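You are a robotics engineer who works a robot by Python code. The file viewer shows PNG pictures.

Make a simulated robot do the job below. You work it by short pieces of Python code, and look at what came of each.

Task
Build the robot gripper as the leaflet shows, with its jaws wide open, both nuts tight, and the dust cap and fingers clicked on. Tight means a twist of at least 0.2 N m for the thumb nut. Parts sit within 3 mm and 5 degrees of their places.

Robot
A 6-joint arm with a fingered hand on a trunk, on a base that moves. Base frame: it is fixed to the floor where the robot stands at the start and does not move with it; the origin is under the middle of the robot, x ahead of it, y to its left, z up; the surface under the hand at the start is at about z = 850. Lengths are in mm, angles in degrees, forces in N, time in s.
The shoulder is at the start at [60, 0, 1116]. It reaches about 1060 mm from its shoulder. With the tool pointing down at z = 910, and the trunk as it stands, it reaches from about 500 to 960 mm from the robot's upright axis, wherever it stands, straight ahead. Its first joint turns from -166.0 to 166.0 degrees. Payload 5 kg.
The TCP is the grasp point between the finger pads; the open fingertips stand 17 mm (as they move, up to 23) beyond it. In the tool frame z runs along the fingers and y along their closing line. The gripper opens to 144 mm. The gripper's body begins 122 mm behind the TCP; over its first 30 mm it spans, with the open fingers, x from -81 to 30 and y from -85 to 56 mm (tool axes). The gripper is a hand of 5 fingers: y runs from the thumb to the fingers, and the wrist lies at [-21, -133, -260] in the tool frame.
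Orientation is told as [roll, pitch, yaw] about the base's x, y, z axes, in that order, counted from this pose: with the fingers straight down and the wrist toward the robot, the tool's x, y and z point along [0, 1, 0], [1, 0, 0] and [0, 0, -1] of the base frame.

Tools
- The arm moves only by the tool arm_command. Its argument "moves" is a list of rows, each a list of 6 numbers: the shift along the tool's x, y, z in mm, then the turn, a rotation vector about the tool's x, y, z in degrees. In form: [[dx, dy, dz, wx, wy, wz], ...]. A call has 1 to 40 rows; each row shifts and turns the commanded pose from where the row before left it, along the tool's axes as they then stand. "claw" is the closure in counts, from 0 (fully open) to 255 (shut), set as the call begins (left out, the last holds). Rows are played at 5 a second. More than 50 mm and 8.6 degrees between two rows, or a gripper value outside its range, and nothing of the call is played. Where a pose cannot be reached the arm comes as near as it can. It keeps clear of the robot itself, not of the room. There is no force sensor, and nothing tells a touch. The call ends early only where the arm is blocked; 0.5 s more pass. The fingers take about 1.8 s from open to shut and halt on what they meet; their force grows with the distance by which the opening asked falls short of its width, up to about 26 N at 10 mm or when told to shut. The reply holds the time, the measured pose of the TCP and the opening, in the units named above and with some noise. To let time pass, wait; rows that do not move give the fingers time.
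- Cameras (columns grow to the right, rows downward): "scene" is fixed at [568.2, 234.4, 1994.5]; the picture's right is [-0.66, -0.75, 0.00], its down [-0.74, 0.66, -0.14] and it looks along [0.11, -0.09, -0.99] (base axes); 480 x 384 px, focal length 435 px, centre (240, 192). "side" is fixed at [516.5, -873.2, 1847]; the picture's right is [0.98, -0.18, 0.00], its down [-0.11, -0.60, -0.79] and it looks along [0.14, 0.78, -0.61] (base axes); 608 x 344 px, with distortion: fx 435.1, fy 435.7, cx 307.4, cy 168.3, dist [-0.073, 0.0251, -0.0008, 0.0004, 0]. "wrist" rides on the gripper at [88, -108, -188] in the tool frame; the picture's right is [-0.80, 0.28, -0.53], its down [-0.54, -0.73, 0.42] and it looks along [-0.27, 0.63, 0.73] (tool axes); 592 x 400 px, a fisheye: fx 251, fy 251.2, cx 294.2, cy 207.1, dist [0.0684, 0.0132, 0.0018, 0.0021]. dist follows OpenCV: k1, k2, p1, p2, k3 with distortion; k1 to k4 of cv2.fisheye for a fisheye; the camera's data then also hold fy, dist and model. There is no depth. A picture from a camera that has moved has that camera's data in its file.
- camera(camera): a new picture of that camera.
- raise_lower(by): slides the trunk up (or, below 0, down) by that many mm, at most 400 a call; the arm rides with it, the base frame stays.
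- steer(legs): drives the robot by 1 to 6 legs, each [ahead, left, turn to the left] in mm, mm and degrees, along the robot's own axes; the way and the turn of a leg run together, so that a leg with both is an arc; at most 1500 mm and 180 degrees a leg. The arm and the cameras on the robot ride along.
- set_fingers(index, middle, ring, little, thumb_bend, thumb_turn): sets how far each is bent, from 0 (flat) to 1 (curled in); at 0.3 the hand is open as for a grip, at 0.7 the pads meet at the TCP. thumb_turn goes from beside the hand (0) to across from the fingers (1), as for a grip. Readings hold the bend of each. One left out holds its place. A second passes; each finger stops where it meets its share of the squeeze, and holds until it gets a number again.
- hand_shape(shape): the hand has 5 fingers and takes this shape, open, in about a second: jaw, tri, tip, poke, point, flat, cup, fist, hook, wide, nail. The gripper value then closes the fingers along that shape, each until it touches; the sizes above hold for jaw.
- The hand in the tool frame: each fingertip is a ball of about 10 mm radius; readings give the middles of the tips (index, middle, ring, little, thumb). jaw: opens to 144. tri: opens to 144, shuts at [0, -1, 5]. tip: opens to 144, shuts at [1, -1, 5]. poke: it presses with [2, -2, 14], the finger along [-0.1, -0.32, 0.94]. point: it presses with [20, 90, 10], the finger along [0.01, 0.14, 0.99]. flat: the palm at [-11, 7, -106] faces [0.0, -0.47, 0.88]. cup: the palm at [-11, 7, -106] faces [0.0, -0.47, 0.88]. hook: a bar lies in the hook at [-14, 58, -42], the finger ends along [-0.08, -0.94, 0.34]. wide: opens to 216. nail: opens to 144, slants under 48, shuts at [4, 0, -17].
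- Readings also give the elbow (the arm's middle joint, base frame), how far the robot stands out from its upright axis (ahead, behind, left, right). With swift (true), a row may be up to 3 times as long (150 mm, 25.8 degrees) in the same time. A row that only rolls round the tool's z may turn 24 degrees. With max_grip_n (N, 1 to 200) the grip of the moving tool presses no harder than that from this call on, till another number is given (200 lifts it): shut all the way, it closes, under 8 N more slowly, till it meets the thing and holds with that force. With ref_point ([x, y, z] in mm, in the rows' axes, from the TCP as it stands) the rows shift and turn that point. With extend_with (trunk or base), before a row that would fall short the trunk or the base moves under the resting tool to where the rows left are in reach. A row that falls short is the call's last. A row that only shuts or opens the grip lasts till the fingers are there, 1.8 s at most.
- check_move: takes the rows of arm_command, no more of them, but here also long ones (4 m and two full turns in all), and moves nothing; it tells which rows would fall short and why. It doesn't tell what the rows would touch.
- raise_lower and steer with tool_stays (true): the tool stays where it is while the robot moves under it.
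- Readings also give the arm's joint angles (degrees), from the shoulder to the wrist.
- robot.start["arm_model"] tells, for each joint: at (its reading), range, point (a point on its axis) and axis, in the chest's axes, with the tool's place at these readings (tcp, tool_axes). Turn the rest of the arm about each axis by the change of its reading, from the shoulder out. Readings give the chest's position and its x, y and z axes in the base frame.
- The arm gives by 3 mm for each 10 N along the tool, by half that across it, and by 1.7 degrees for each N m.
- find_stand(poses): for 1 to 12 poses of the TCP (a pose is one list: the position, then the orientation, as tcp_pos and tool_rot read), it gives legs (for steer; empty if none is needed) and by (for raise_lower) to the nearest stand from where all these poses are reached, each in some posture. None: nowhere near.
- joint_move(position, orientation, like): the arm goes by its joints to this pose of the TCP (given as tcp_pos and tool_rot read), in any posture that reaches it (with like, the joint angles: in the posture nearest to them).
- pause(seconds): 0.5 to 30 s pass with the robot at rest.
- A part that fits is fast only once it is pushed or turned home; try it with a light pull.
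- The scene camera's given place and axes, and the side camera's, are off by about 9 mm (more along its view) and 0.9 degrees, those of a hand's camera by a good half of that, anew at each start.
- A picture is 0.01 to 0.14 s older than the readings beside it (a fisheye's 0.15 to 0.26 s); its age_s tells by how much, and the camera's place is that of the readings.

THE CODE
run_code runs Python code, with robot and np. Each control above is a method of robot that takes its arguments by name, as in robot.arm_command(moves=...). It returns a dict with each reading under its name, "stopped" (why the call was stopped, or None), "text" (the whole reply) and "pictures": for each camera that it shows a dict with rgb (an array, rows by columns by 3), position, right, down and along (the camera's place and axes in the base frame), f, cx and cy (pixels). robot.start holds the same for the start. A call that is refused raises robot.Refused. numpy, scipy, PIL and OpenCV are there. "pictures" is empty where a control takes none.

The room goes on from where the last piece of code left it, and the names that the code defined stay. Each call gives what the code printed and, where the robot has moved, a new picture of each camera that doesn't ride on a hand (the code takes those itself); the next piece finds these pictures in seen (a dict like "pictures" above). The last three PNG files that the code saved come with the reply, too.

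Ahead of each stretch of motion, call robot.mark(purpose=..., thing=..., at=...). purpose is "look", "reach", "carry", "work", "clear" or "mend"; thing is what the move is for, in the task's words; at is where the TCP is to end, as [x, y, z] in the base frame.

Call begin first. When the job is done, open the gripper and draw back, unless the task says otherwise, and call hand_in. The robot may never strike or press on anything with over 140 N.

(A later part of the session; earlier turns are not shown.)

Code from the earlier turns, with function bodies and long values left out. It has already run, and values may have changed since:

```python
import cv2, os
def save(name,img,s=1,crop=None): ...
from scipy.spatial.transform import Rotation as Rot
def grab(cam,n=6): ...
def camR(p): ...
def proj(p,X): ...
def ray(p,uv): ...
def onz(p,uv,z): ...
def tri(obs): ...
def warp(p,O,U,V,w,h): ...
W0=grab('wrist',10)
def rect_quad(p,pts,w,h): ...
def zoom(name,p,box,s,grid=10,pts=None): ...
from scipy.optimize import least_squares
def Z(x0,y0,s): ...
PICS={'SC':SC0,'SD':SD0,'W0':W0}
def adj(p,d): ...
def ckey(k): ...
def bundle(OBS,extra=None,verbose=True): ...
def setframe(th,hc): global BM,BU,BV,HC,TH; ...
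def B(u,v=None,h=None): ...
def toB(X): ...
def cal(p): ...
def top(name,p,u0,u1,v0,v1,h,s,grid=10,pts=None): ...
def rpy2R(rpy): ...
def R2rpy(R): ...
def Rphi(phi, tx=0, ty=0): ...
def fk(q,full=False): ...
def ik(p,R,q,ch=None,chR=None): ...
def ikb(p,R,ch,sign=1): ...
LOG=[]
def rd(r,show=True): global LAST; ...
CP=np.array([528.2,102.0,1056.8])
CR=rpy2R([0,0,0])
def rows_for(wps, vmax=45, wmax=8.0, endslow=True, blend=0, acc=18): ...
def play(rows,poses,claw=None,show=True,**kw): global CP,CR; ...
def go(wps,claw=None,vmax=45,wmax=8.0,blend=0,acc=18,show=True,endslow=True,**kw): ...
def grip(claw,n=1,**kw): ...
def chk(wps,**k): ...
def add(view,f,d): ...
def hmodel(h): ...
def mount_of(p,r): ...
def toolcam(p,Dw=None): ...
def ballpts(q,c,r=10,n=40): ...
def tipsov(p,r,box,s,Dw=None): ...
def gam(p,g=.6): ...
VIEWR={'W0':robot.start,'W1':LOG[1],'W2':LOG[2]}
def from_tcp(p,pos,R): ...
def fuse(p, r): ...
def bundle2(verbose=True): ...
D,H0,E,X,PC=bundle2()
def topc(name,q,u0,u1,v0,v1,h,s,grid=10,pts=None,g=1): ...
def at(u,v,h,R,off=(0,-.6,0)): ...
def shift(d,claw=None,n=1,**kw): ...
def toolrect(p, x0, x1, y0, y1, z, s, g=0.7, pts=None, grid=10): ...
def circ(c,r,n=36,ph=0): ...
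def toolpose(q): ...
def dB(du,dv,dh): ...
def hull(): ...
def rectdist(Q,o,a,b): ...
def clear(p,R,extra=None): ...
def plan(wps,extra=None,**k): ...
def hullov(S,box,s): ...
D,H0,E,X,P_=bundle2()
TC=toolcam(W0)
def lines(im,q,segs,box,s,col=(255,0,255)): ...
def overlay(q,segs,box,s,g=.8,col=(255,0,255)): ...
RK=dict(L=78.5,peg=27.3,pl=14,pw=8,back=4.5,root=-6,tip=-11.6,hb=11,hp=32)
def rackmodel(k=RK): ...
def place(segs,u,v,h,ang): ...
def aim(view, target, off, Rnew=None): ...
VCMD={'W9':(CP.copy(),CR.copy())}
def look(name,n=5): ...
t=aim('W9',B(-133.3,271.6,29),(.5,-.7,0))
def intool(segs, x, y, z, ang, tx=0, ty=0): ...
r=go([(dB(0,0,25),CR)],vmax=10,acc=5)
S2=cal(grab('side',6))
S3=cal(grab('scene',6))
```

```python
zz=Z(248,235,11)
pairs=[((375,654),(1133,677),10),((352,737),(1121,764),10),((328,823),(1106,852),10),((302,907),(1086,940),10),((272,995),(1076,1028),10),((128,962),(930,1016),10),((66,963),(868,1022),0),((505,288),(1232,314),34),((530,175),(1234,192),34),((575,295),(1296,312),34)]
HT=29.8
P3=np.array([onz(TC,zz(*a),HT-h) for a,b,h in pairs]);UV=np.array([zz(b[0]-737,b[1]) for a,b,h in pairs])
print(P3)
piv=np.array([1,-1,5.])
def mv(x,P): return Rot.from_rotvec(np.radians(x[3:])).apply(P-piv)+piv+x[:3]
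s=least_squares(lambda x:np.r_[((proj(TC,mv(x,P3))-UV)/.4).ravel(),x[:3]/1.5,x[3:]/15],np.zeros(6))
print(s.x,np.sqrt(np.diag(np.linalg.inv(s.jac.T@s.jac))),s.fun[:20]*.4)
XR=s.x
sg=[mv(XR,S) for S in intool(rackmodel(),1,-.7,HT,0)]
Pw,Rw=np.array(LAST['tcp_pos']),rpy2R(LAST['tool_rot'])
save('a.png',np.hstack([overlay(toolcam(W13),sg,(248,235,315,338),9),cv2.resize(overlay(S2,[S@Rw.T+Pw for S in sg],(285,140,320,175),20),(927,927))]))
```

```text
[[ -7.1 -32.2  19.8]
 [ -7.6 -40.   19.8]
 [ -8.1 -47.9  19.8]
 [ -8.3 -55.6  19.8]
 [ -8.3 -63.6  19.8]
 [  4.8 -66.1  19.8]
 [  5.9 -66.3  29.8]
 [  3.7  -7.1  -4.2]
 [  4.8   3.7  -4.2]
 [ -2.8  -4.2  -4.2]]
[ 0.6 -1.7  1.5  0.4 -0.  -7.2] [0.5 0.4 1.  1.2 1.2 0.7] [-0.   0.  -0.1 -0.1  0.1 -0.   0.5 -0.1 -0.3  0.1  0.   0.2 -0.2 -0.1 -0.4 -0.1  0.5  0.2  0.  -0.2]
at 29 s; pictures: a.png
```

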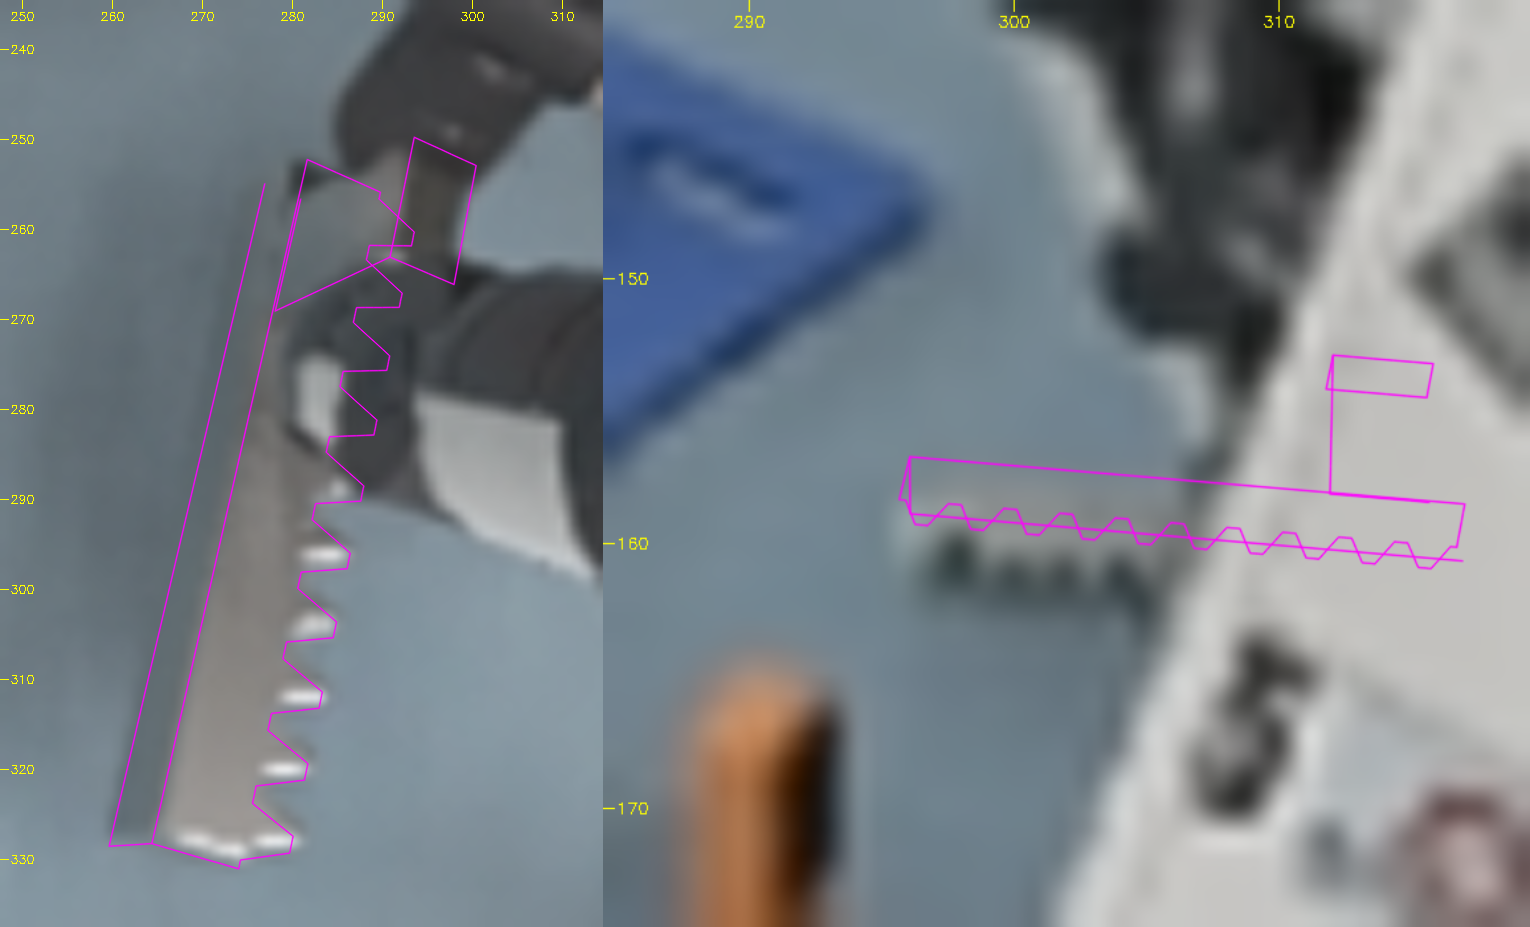

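```python
RSEG=[mv(XR,S) for S in intool(rackmodel(),1,-.7,HT,0)]
pegT=mv(XR,np.array([[1,-.7,HT]]))[0]   # point under the post at the rack's bottom, tool frame
print(pegT)
Rr=Rphi(-97.2)
wp=[(B(-175,255,100),Rphi(-60)),(B(-180,100,120),Rphi(-72)),(B(-60,27,120),Rphi(-92)),(B(42.5,27.3,64)-Rr@pegT,Rr),(B(42.5,27.3,52)-Rr@pegT,Rr)]
rows,poses=plan(wp,blend=25,vmax=32,wmax=5,acc=10)
print(np.array([toB(p) for p,R in poses]))
```

```text
[ 1.7 -2.6 31.3]
18 rows; leaflet 29 at row 1 [-60.  34. -98.] wall 82 at row 0 [ 10.  34. -98.]
   every row is in reach
fingertips at the last pose, as now bent (base frame): [[682.0, 92.0, 927.0], [663.0, 97.0, 1016.0], [641.0, 88.0, 1026.0], [626.0, 82.0, 1033.0], [665.0, 115.0, 929.0]]
[[-139.6  270.3   60.3]
 [-151.8  265.    74. ]
 [-168.3  254.9   92.7]
 [-175.7  232.2  102.9]
 [-176.7  201.9  106.8]
 [-177.7  171.6  110.8]
 [-178.7  141.3  114.7]
 [-177.9  111.9  118.3]
 [-163.1   90.   120. ]
 [-137.2   74.   120. ]
 [-111.1   58.1  120. ]
 [ -84.9   42.2  120. ]
 [ -58.    29.8  118.4]
 [ -28.9   26.5  112.7]
 [   0.8   26.   105.7]
 [  28.    25.6   98.6]
 [  43.5   25.4   91.8]
 [  44.9   25.3   83.3]]
at 29 s; pictures: scene, side
```

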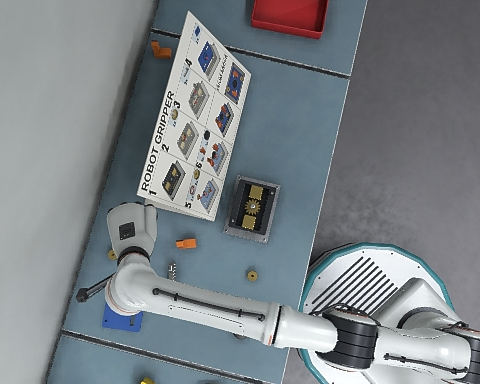

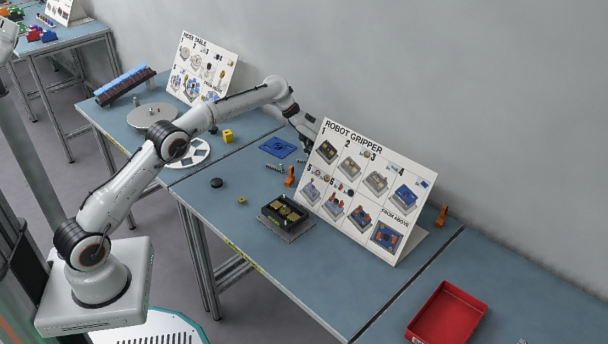

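```python
r=play(rows,poses);print(r['fingertips'])
q=look('W14')
hm=hmodel(H0)
def housing_segs():
    cx,cy,th,hb,bu0,bu1,bv,hr,cv_,hp,su,sv,hs,qu,qv,hq,pu,pv,hpl=H0
    def rect(u0,u1,v0,v1,h):return B(np.array([(u0,v0,h),(u1,v0,h),(u1,v1,h),(u0,v1,h),(u0,v0,h)]))
    return [rect(-bu1,-bu0,-bv,bv,hb),rect(bu0,bu1,-bv,bv,hb),rect(-bu1,bu1,-cv_,cv_,hr),rect(-pu,pu,-pv,pv,hpl)]
box=(170,200,370,380)
im=overlay(q,housing_segs(),box,7);lines(im,TC,RSEG,np.array(box),7,(0,255,255));save('a.png',im)
zoom('b.png',gam(q,.8),box,7)
```

```text
t 32.5 B [45.5 25.5 83.5] phi -97.3 rp [-0.1, 0.1] w 4.8 q [-21.2, 22.6, 0.0, 87.3, -63.3, 83.3, 73.1] stop None
   err(B) meas-cmd [0.6 0.1 0.2] rot(tool) [ 0.1 -0.1  0.1]
[[2.2, 10.6, 5.7], [-12.1, -3.0, -83.1], [-35.5, -6.5, -92.4], [-52.1, -7.5, -100.3], [2.7, -19.1, 4.7]]
at 33 s; pictures: scene, side, a.png, b.png
```

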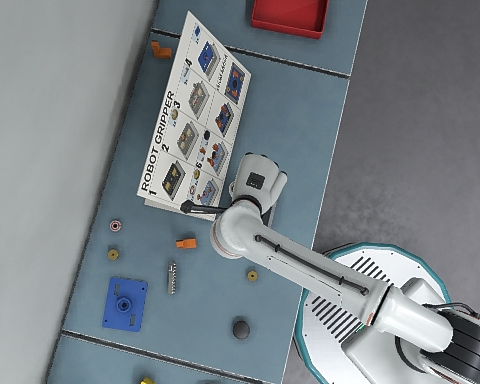

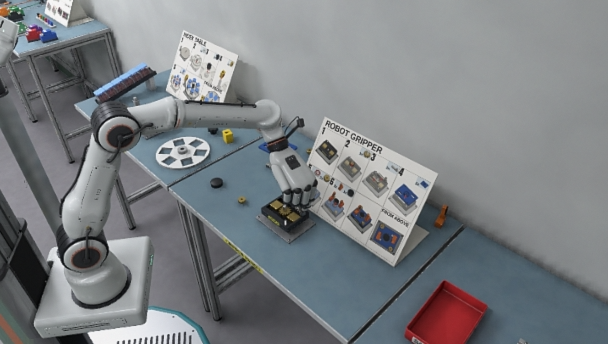

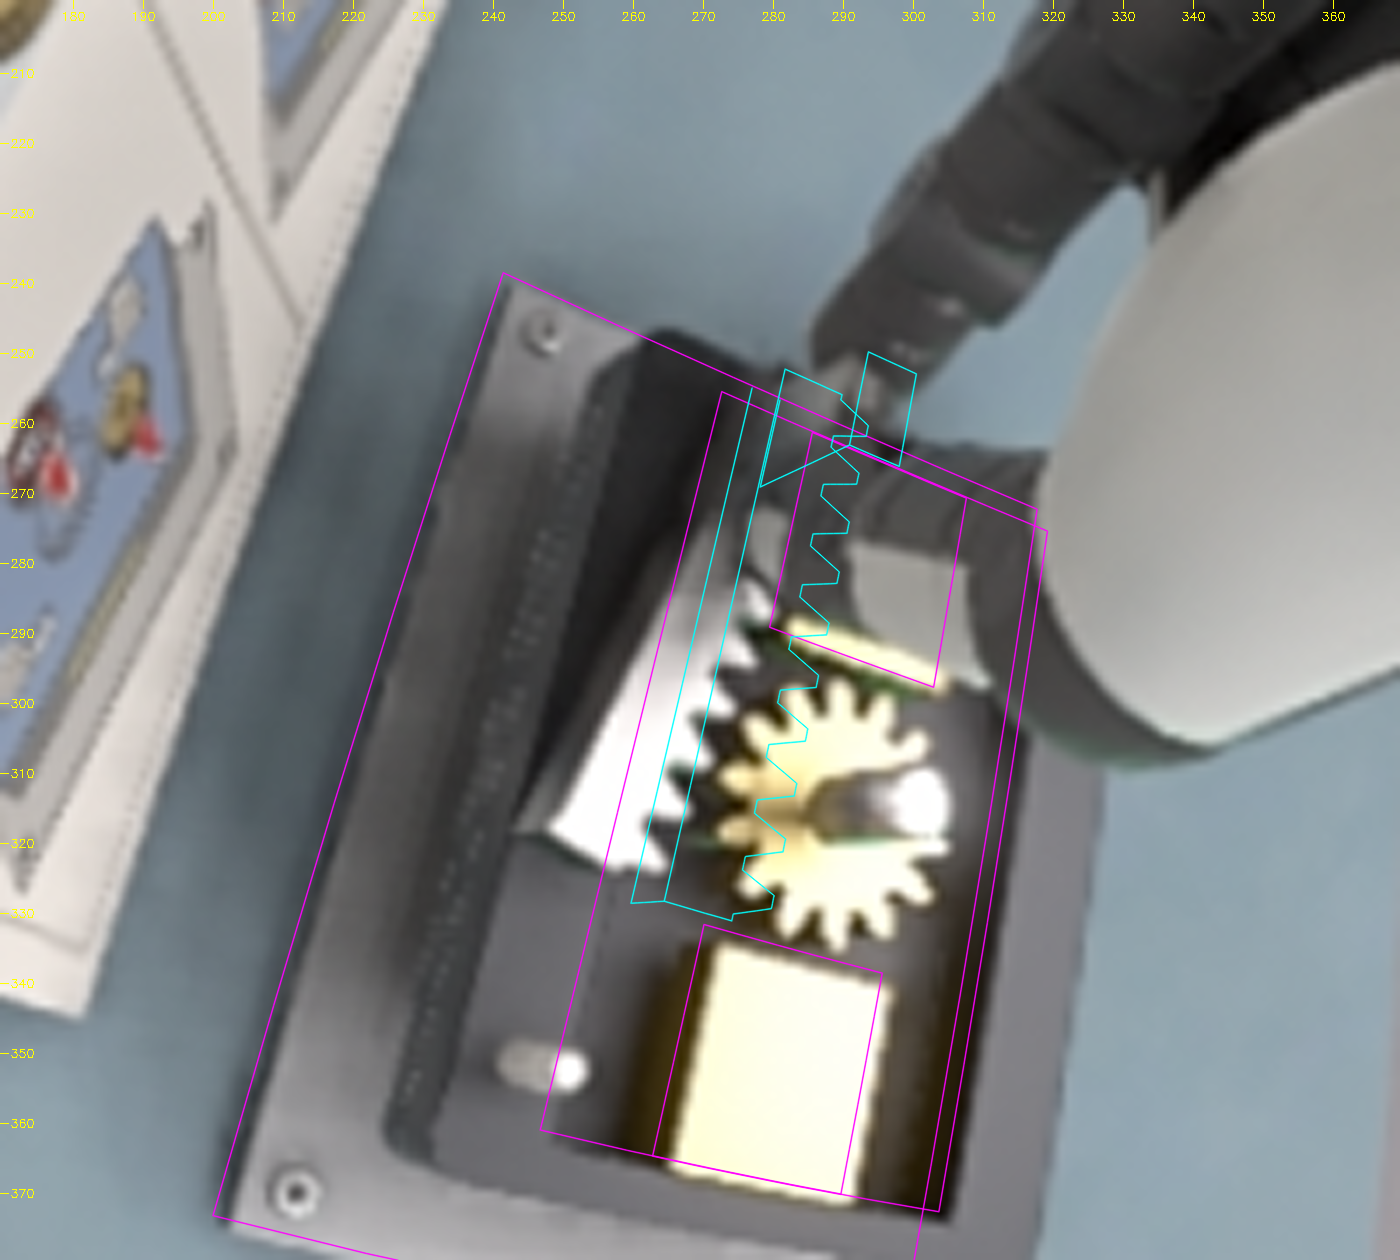

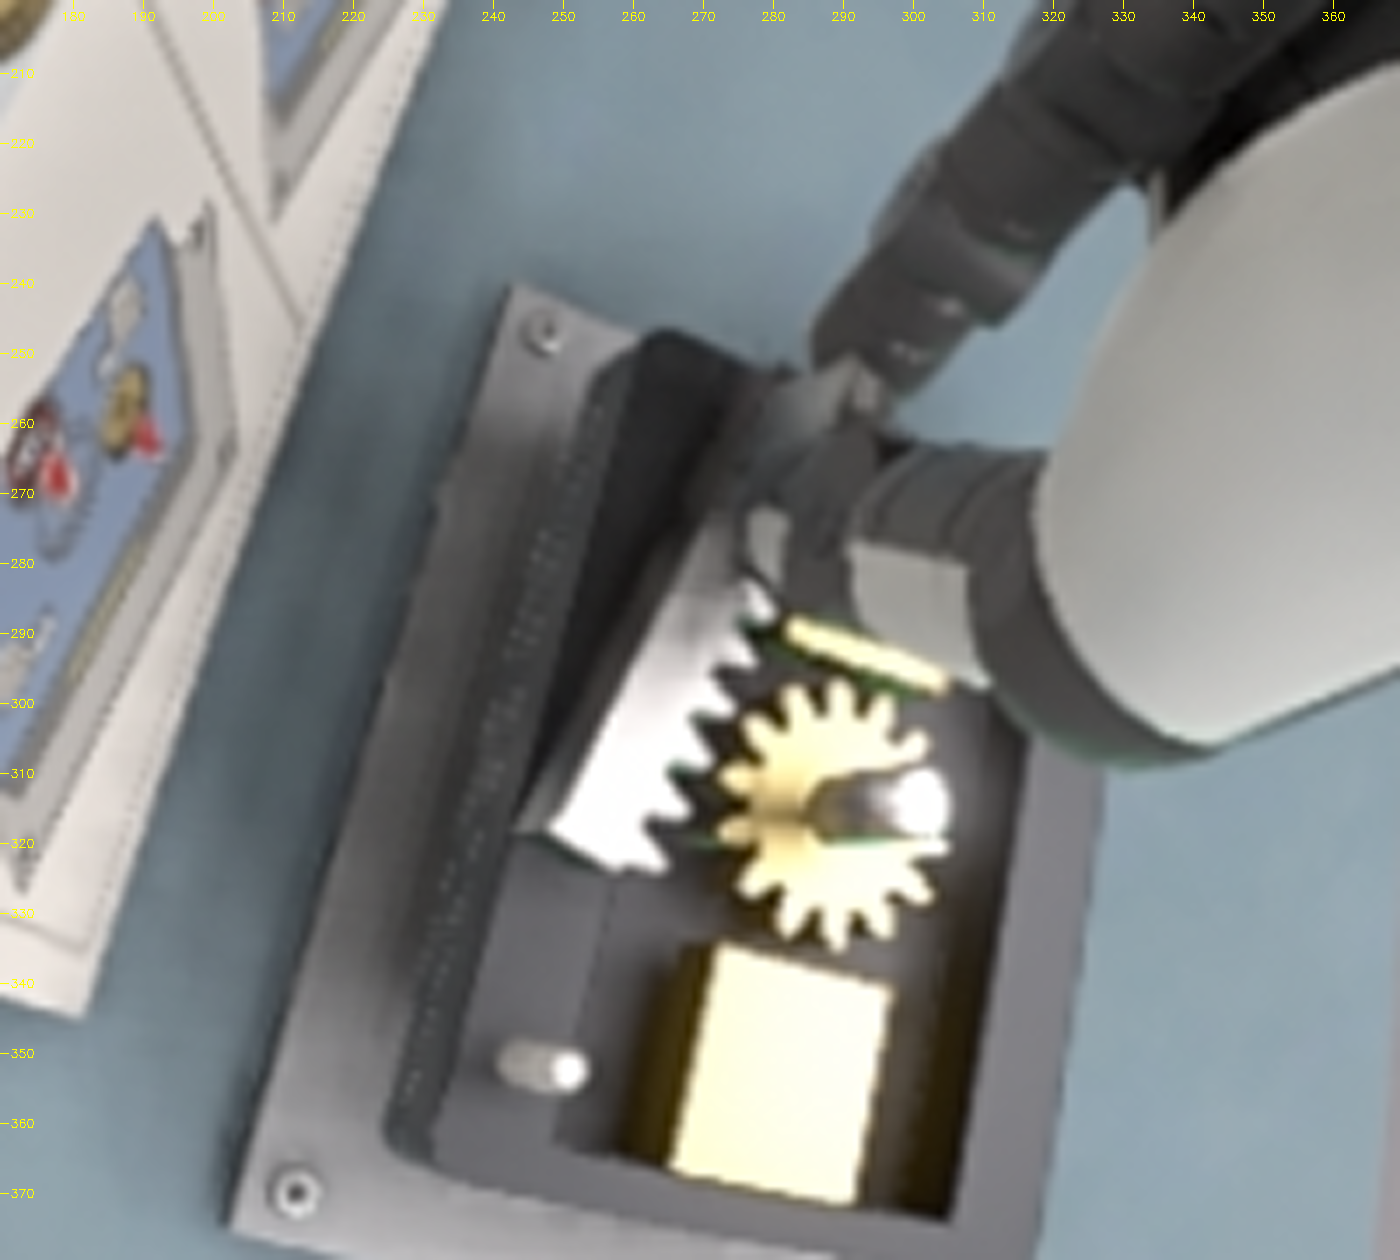

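```python
z14=Z(170,200,7)
add('W14',z14,dict(scrRB=(546,332),scrLB=(297,1192),pLB=(228,1228),studB=(568,1070),LTR=(719,943),LBR=(892,989),LBL=(853,1205),LTL=(669,1167),RTL=(783,636),RBL=(946,694),cBL=(951,1221)))
PICS['W14']=fuse(W14,VIEWR['W14'])
D,H0,E,X,P_=bundle2();PC.update(P_)
setframe(np.radians(H0[2]),[H0[0],H0[1],850]);TC=toolcam(W0)
def rackT(x):
    # x: post axis at pinch height (tool x,y,z) and turn about the tool axes; returns a map from rack coordinates
    M=Rot.from_rotvec(np.radians(x[3:])).as_matrix()@np.array([[0,1,0],[1,0,0],[0,0,-1.]])
    return lambda P:(np.asarray(P,float)-[0,0,25])@M.T+x[:3]
a0=-RK['peg']-RK['L']/2
def tooth(i):return (a0+7.854*(i-.5),RK['tip'],10)
def rackfit(obs,prior=(1.5,-2.3,6.3,0,0,0),sig=(1.5,1.5,1,3,3,20)):
    P=np.array([o[0] for o in obs]);UV=np.array([o[1] for o in obs])
    s=least_squares(lambda x:np.r_[((proj(TC,rackT(x)(P))-UV)/.4).ravel(),(x-prior)/sig],np.array(prior,float),loss='soft_l1')
    print('rack in tool',s.x,'sd',np.sqrt(np.diag(np.linalg.inv(s.jac.T@s.jac))),'res',s.fun[:-6]*.4);return s.x
def rack_in_B(x,view):
    p,R=toolpose(PC[view]);T=rackT(x)
    P=toB(T(np.array([(0,0,0),(a0,RK['back'],0),(a0+78.5,RK['back'],0),(a0,RK['tip'],0),(0,0,34)]))@R.T+p)
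    d=P[2]-P[1];print('post foot',P[0],'back corners',P[1],P[2],'angle %.2f'%np.degrees(np.arctan2(d[1],d[0])),'post top',P[4]);return P
obs=[((a0,RK['back'],10),z14(549,826)),((a0,RK['back'],0),z14(513,828))]+[(tooth(i+1),z14(*p)) for i,p in enumerate([(665,868),(690,815),(714,763),(736,712),(757,662),(775,612)])]
xr=rackfit(obs);rack_in_B(xr,'W14')
box=(230,240,320,340)
im=overlay(PC['W14'],housing_segs(),box,10,.6);lines(im,TC,[rackT(xr)(S) for S in rackmodel()],np.array(box),10,(0,255,255))
W15=grab('wrist',5)
save('a.png',np.hstack([im,zoom(None,gam(W15,.6),box,10)]))
```

```text
[[  3.62   0.57  -9.19  -0.14   0.45  -0.55]
 [  0.52  -2.75  -0.22  -0.24   0.09  -0.01]
 [ -3.3   -1.99 -10.63  -0.71   0.26  -0.01]] 
sd wrist [0.65 0.73 1.42 0.1  0.09 0.11]
[[ 0.24  0.17  0.15 -0.11  0.08 -0.02]
 [ 0.09  0.23 -0.09 -0.06 -0.02 -0.01]
 [-0.51  0.4   0.06  0.09 -0.02 -0.01]
 [-0.34  0.05  0.17 -0.   -0.06  0.01]
 [ 0.57 -0.81 -1.54  0.06 -0.04  0.04]
 [-0.13  0.13  0.05 -0.06  0.03 -0.02]
 [-0.51 -0.38  0.44 -0.01  0.01  0.04]]
cx,cy,th,hb,bu0,bu1,bv,hr,cv_,hp,su,sv,hs,qu,qv,hq,pu,pv,hpl
 [626.72 124.06 -54.95  48.22  22.66  55.25  15.15  48.53  32.11  47.6   45.82  40.06  64.08  71.89  51.69   8.07  79.67  59.64   4.88]
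tips [array([ 0.2, -0.1]), array([-0.2,  0.2]), array([1. , 0.2]), array([ 2.6, -1. ])]
  res leafBL W1 [ 1.1 -0.4]
  res LTR W14 [-0.2 -0.8]
  res LBL W0 [ 0.  -0.7]
  res scrLF W1 [-0.2  0.7]
rack in tool [ 3.8 -2.2  5.8  2.3  1.6  7.4] sd [1.2 0.4 1.1 2.6 2.8 0.9] res [ 0.5  0.1  1.   0.6 -0.5 -0.7 -0.5 -0.5 -0.4 -0.3 -0.2 -0.1  0.1  0.3  0.7  0.8]
post foot [45.3 29.6 53.2] back corners [-18.   50.6  56.2] [57.9 30.7 52.8] angle -14.67 post top [46.5 28.5 87.2]
at 33 s; pictures: a.png
```

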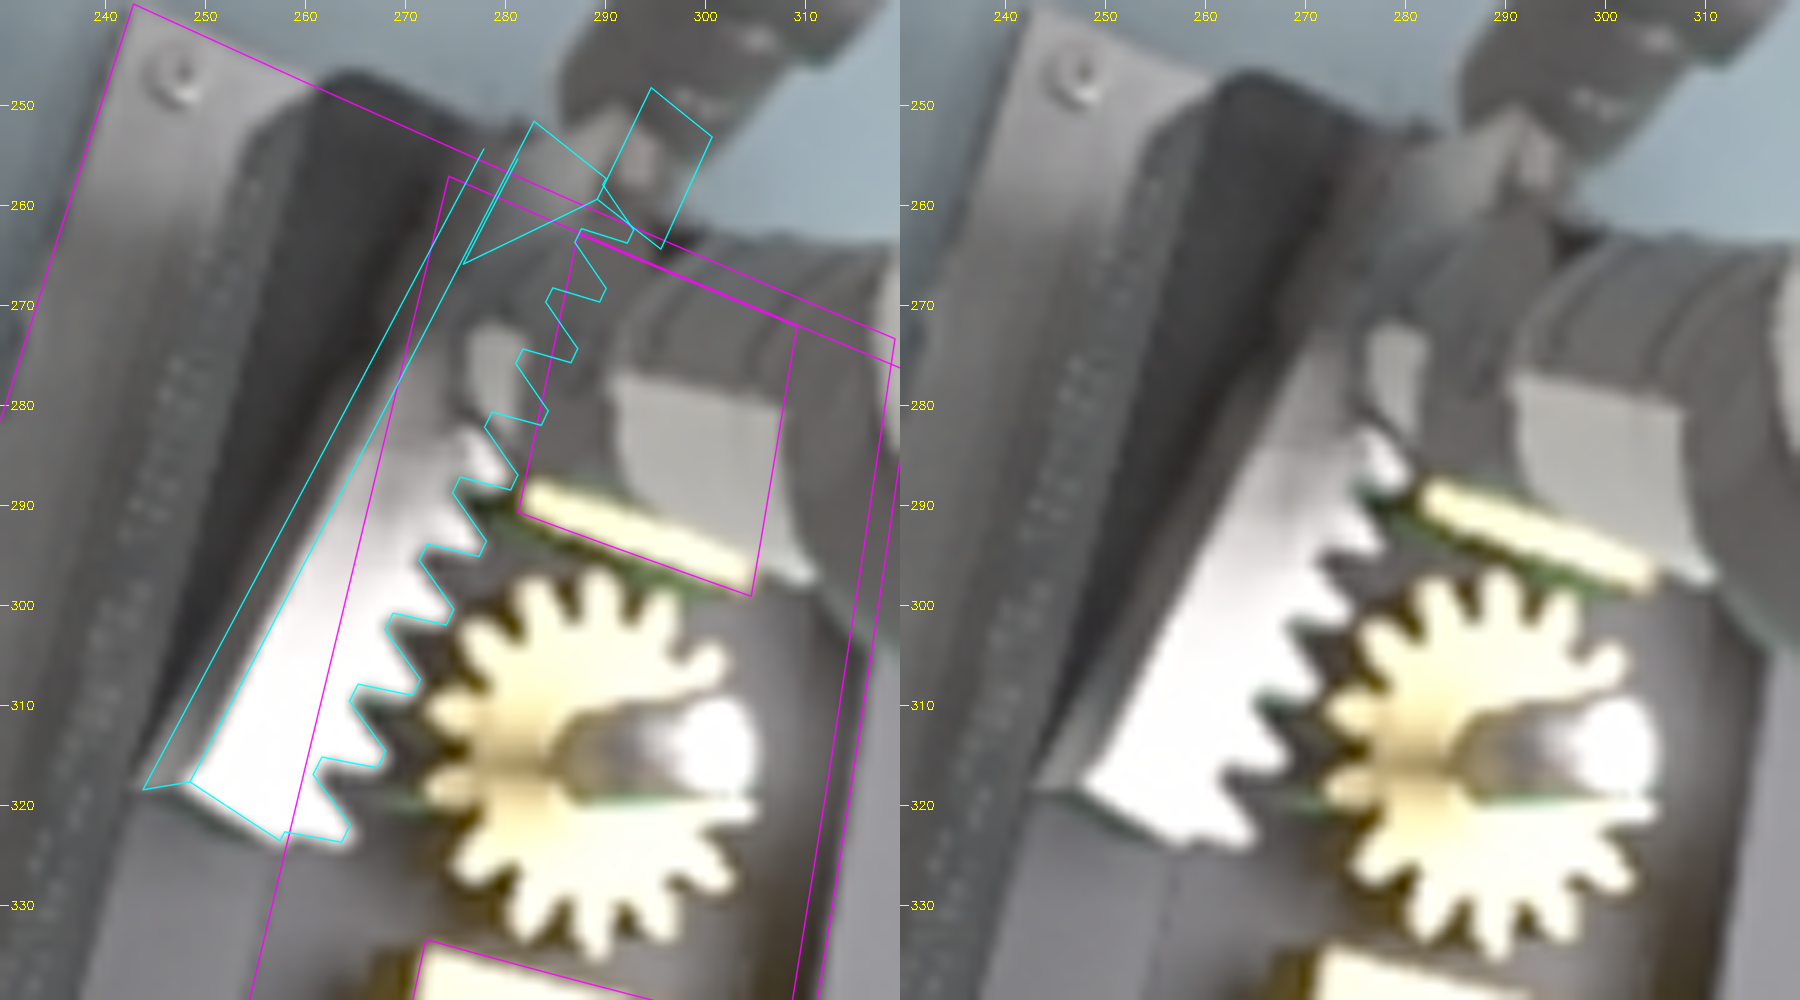

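```python
def Rz(a):return Rot.from_euler('z',a,degrees=True).as_matrix()
foot=rackT(xr)([0,0,0]);print(foot)
t=aim('W14',B(42.5,27.3,52),foot,Rz(14.7)@CR)
r=go([t],vmax=15,wmax=3,acc=8);print(r['fingertips'])
q=look('W16')
box=(200,230,330,380)
im=overlay(q,housing_segs(),box,7,.6);lines(im,TC,[rackT(xr)(S) for S in rackmodel()],np.array(box),7,(0,255,255))
save('a.png',np.hstack([im,zoom(None,gam(q,.6),box,7)]))
S2=cal(grab('side',6));zoom('b.png',gam(S2,.7),(250,180,320,245),12)
```

```text
[ 4.5 -3.1 30.7]
t 34.1 B [46.6 23.1 83.8] phi -82.5 rp [-0.2, -0.2] w 4.8 q [-20.0, 17.4, 0.0, 94.7, -59.9, 69.5, 67.3] stop None
   err(B) meas-cmd [ 1.3 -1.   1.7] rot(tool) [-0.2 -0.2 -0. ]
[[2.2, 10.6, 5.7], [-12.1, -3.0, -83.1], [-35.5, -6.5, -92.4], [-52.1, -7.5, -100.3], [1.9, -18.0, 4.1]]
at 34 s; pictures: scene, side, a.png, b.png
```

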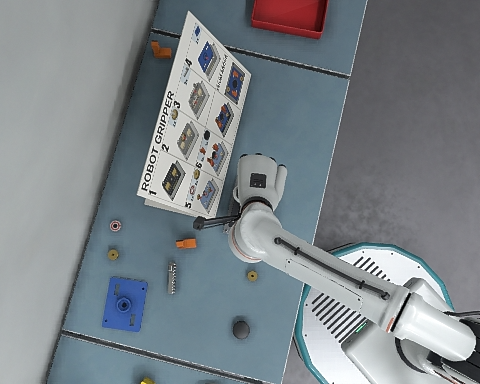

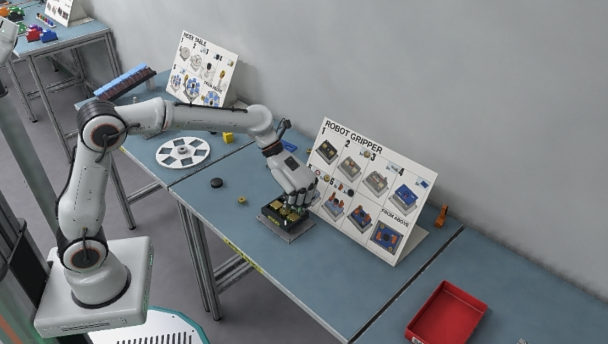

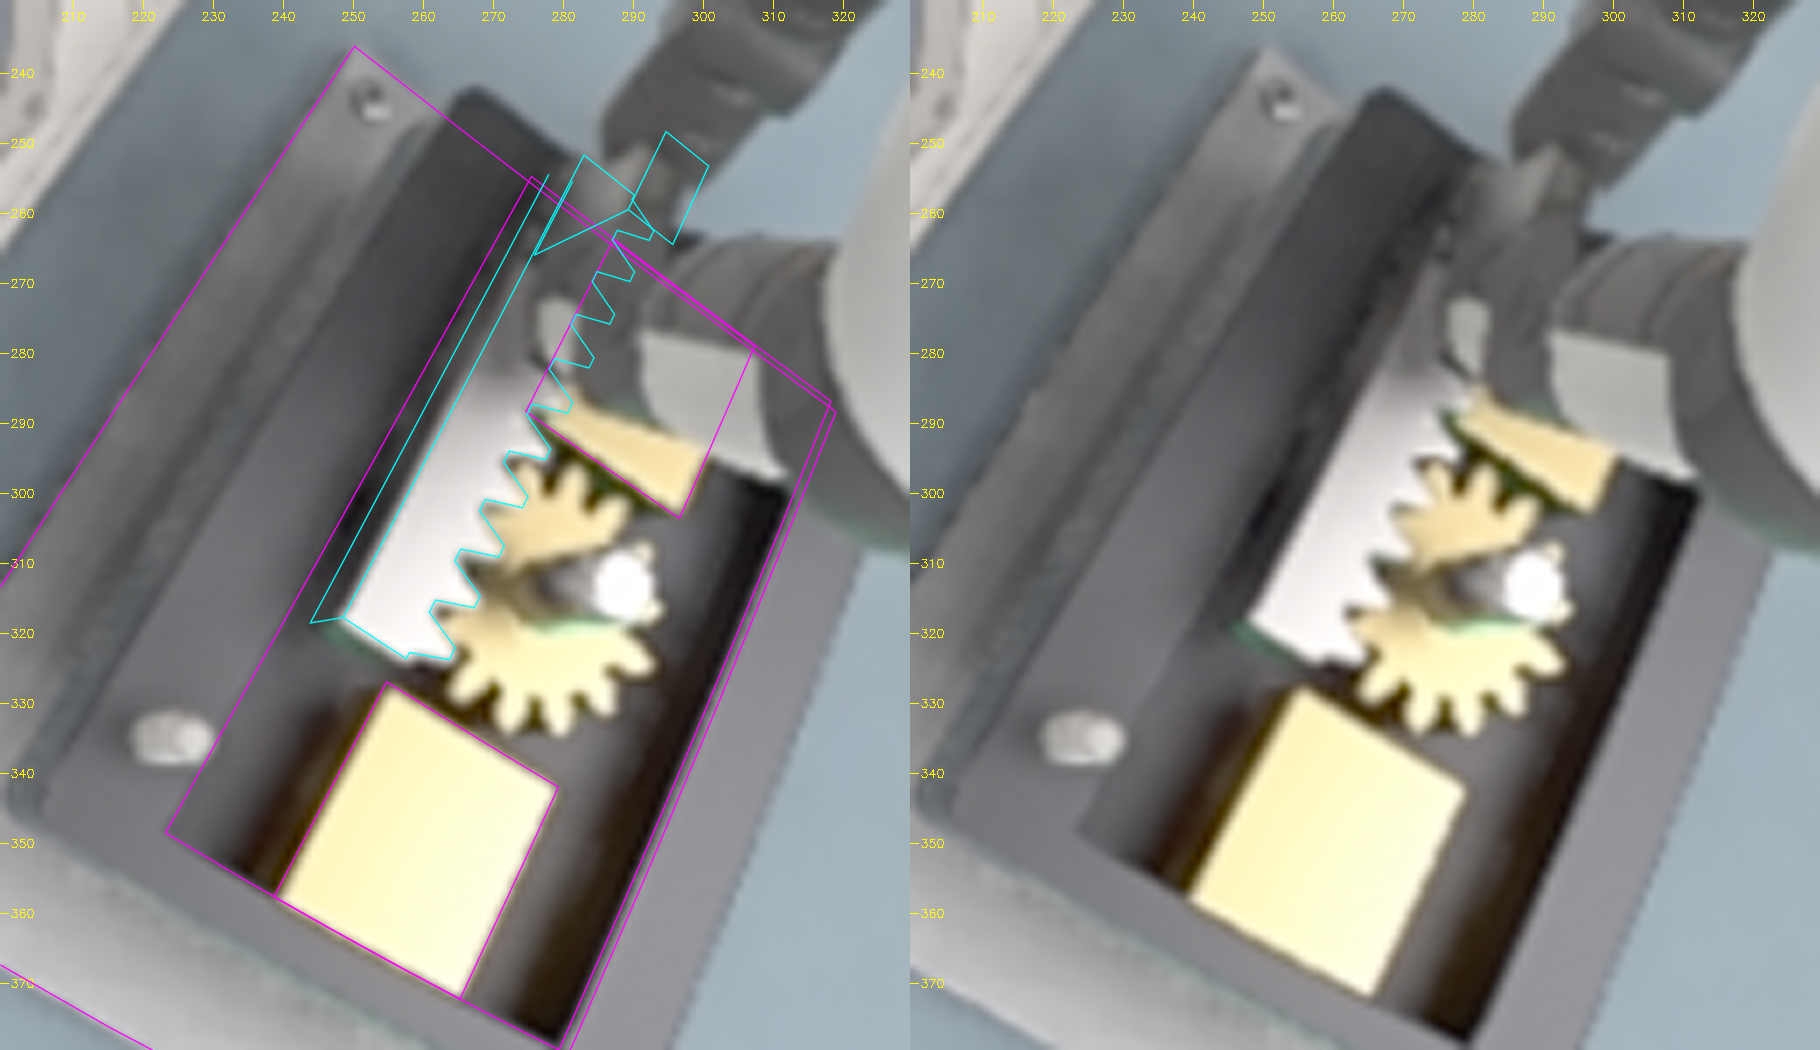

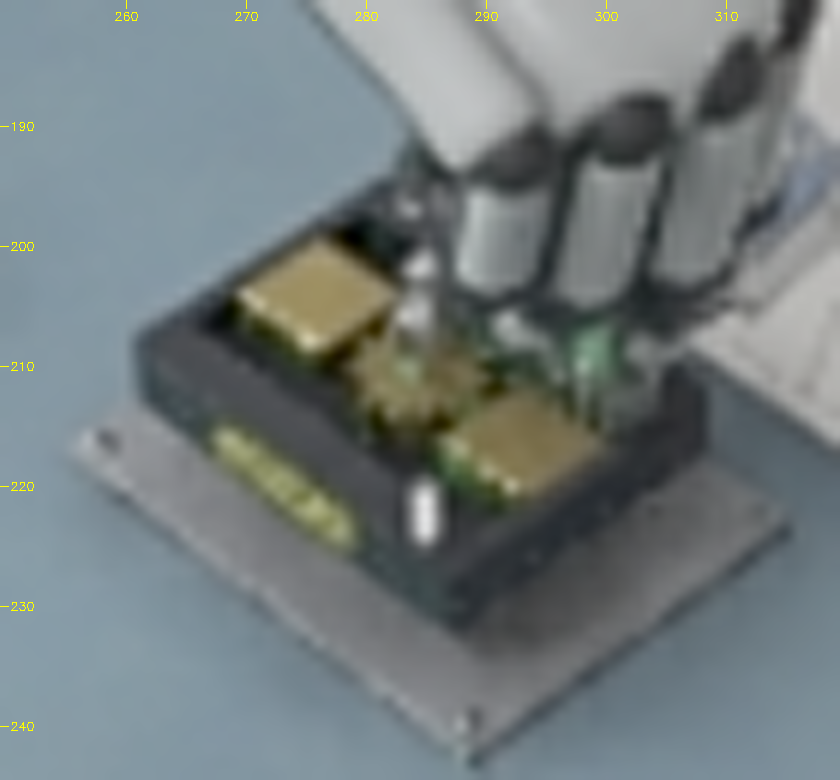

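```python
def refine(view,obs,sp=.7,sr=.13):
    q=cal(fuse(globals()[view],VIEWR[view]));hm=hmodel(H0)
    P=np.array([hm[k] if isinstance(k,str) and k in hm else X[k] if isinstance(k,str) else B(*k) for k in obs]);UV=np.array(list(obs.values()))
    s=least_squares(lambda x:np.r_[((proj(adj(q,x),P)-UV)/.35).ravel(),x[:3]/sp,x[3:]/sr],np.zeros(6),loss='soft_l1')
    PC[view]=adj(q,s.x);p,R=toolpose(PC[view]);print(view,'corr',s.x,'res',np.abs(s.fun[:-6]).max()*.35,'tool',toB(p),'cmd',toB(VCMD[view][0]));return PC[view]
z16=Z(200,230,7)
o16={k:z16(x-910,y) for k,(x,y) in dict(LTR=(1299,686),LBR=(1467,789),LBL=(1372,998),LTL=(1186,899),RBL=(1592,514),cTL=(1073,830),cBL=(1468,1047),scrRB=(1281,100),studB=(1104,741)).items()}
refine('W16',o16)
obs=[((a0,RK['back'],10),z16(1247-910,621))]+[(tooth(i+1),z16(p[0]-910,p[1])) for i,p in enumerate([(1362,660)])]
P=rack_in_B(xr,'W16')
save('a.png',zoom(None,gam(PC['W16'],.5),(235,240,305,335),13))
```

```text
W16 corr [-0.2 -0.2 -0.1 -0.   0.   0.1] res 0.6457708552635779 tool [46.6 23.  83.8] cmd [45.3 24.1 82.1]
post foot [43.1 26.9 53.1] back corners [-23.4  31.3  55.7] [55.  31.2 52.7] angle -0.05 post top [44.4 26.2 87. ]
at 34 s; pictures: a.png
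```

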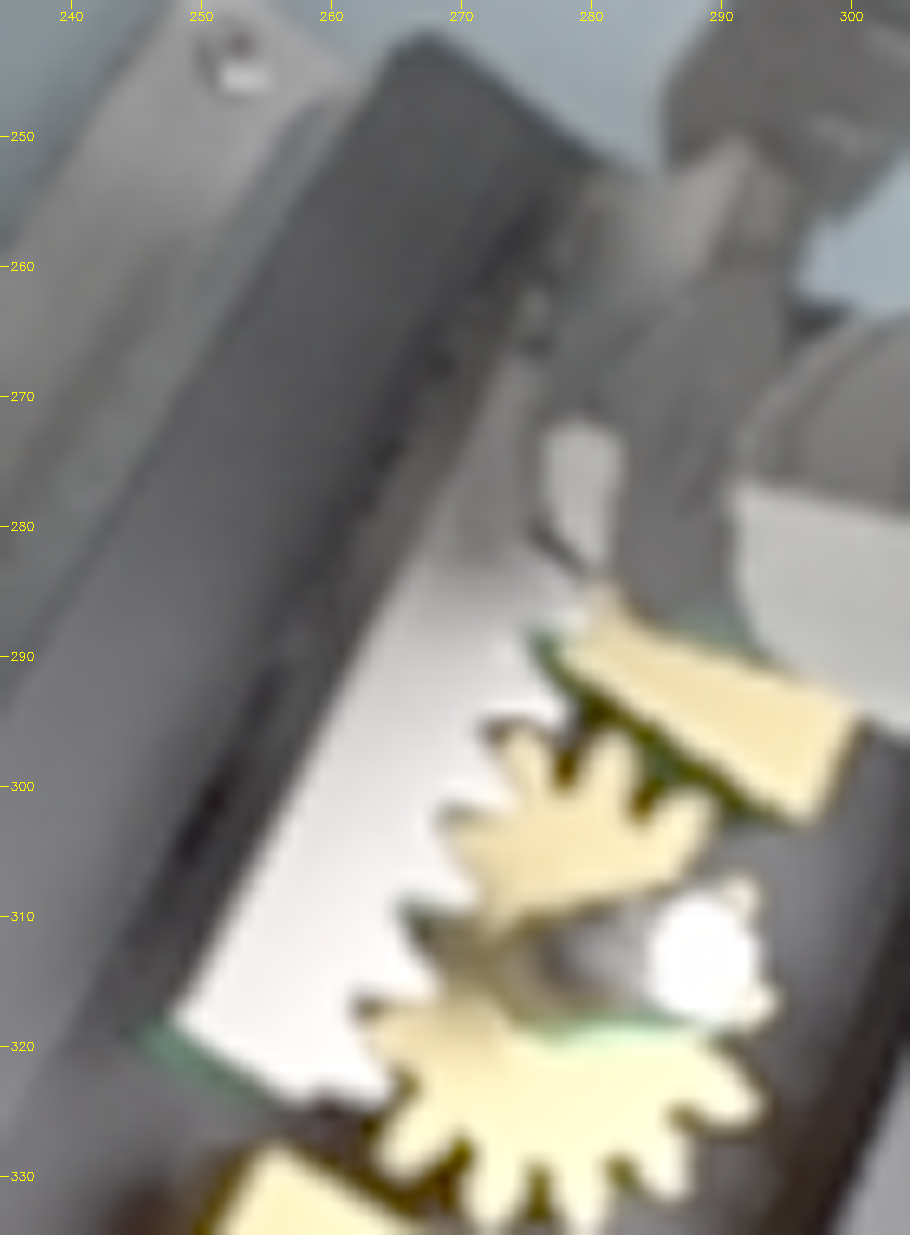

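```python
r=go([(dB(-.6,0,-2),CR),(dB(-.6,0,-9),CR)],vmax=3,acc=3);print(r['fingertips'])
q=look('W17')
def showrack(view,x,box=(215,230,325,360),s=8):
    q=PC[view];im=overlay(q,housing_segs(),box,s,.6);lines(im,TC,[rackT(x)(S) for S in rackmodel()],np.array(box),s,(0,255,255))
    save('a.png',np.hstack([im,zoom(None,gam(q,.6),box,s)]))
showrack('W17',xr)
```

```text
t 35.2 B [45.9 24.8 82.4] phi -82.7 rp [0.2, -0.6] w 5.2 q [-20.1, 17.6, 0.0, 94.9, -60.0, 69.0, 68.0] stop None
   err(B) meas-cmd [1.2 0.7 9.3] rot(tool) [-0.6  0.2  0.2]
[[2.2, 10.6, 5.7], [-12.1, -3.0, -83.1], [-35.5, -6.5, -92.4], [-52.1, -7.5, -100.3], [1.9, -18.0, 4.1]]
at 35 s; pictures: scene, side, a.png
```

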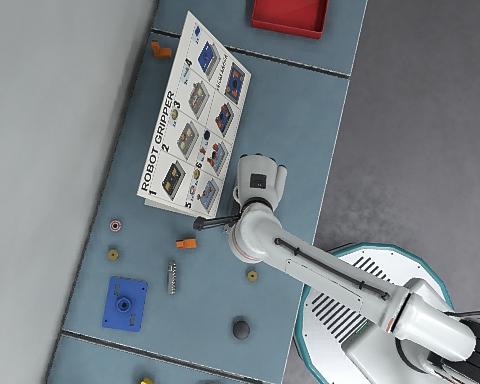

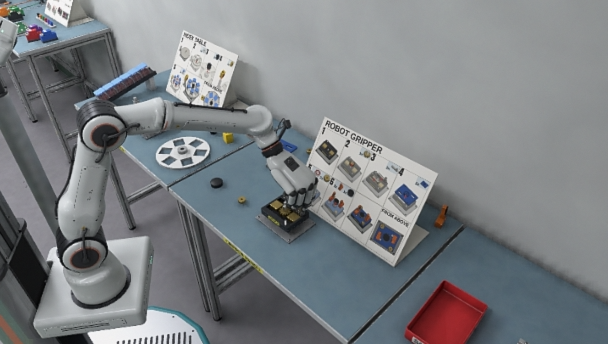

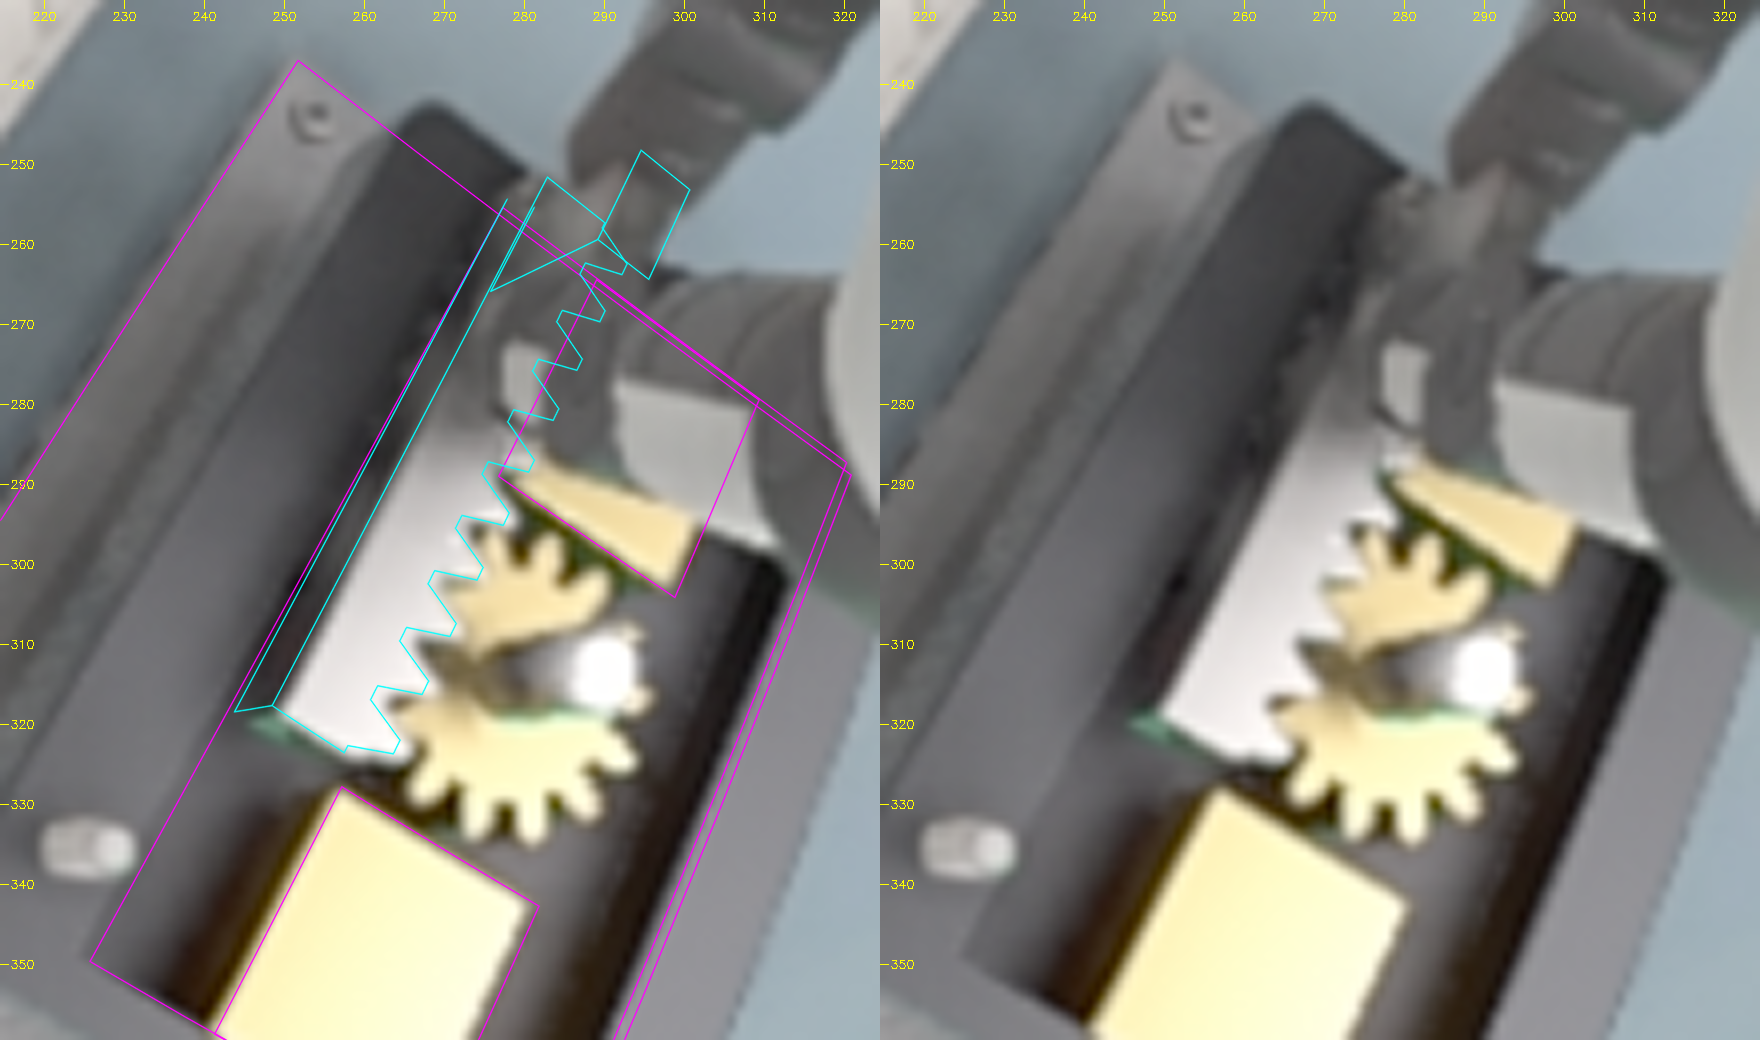

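```python
z17=lambda x,y:Z(215,230,8)(x-880,y)
o17={k:z17(*p) for k,p in dict(LTR=(1216,786),LBR=(1411,904),RBL=(1553,589),cTL=(961,958),scrRB=(1191,119),studB=(996,849),LTL=(1085,1036)).items()}
refine('W17',o17)
save('a.png',zoom(None,gam(PC['W17'],.6),(238,243,308,333),14))
save('b.png',np.hstack([zoom(None,gam(w,.55),(272,240,312,280),14) for w in (W11,W13,W17)]))
```

```text
W17 corr [ 0.3  0.3  0.2 -0.   0.1 -0. ] res 0.8364589300612125 tool [46.6 23.7 82.7] cmd [44.7 24.1 73.1]
at 35 s; pictures: a.png, b.png
```

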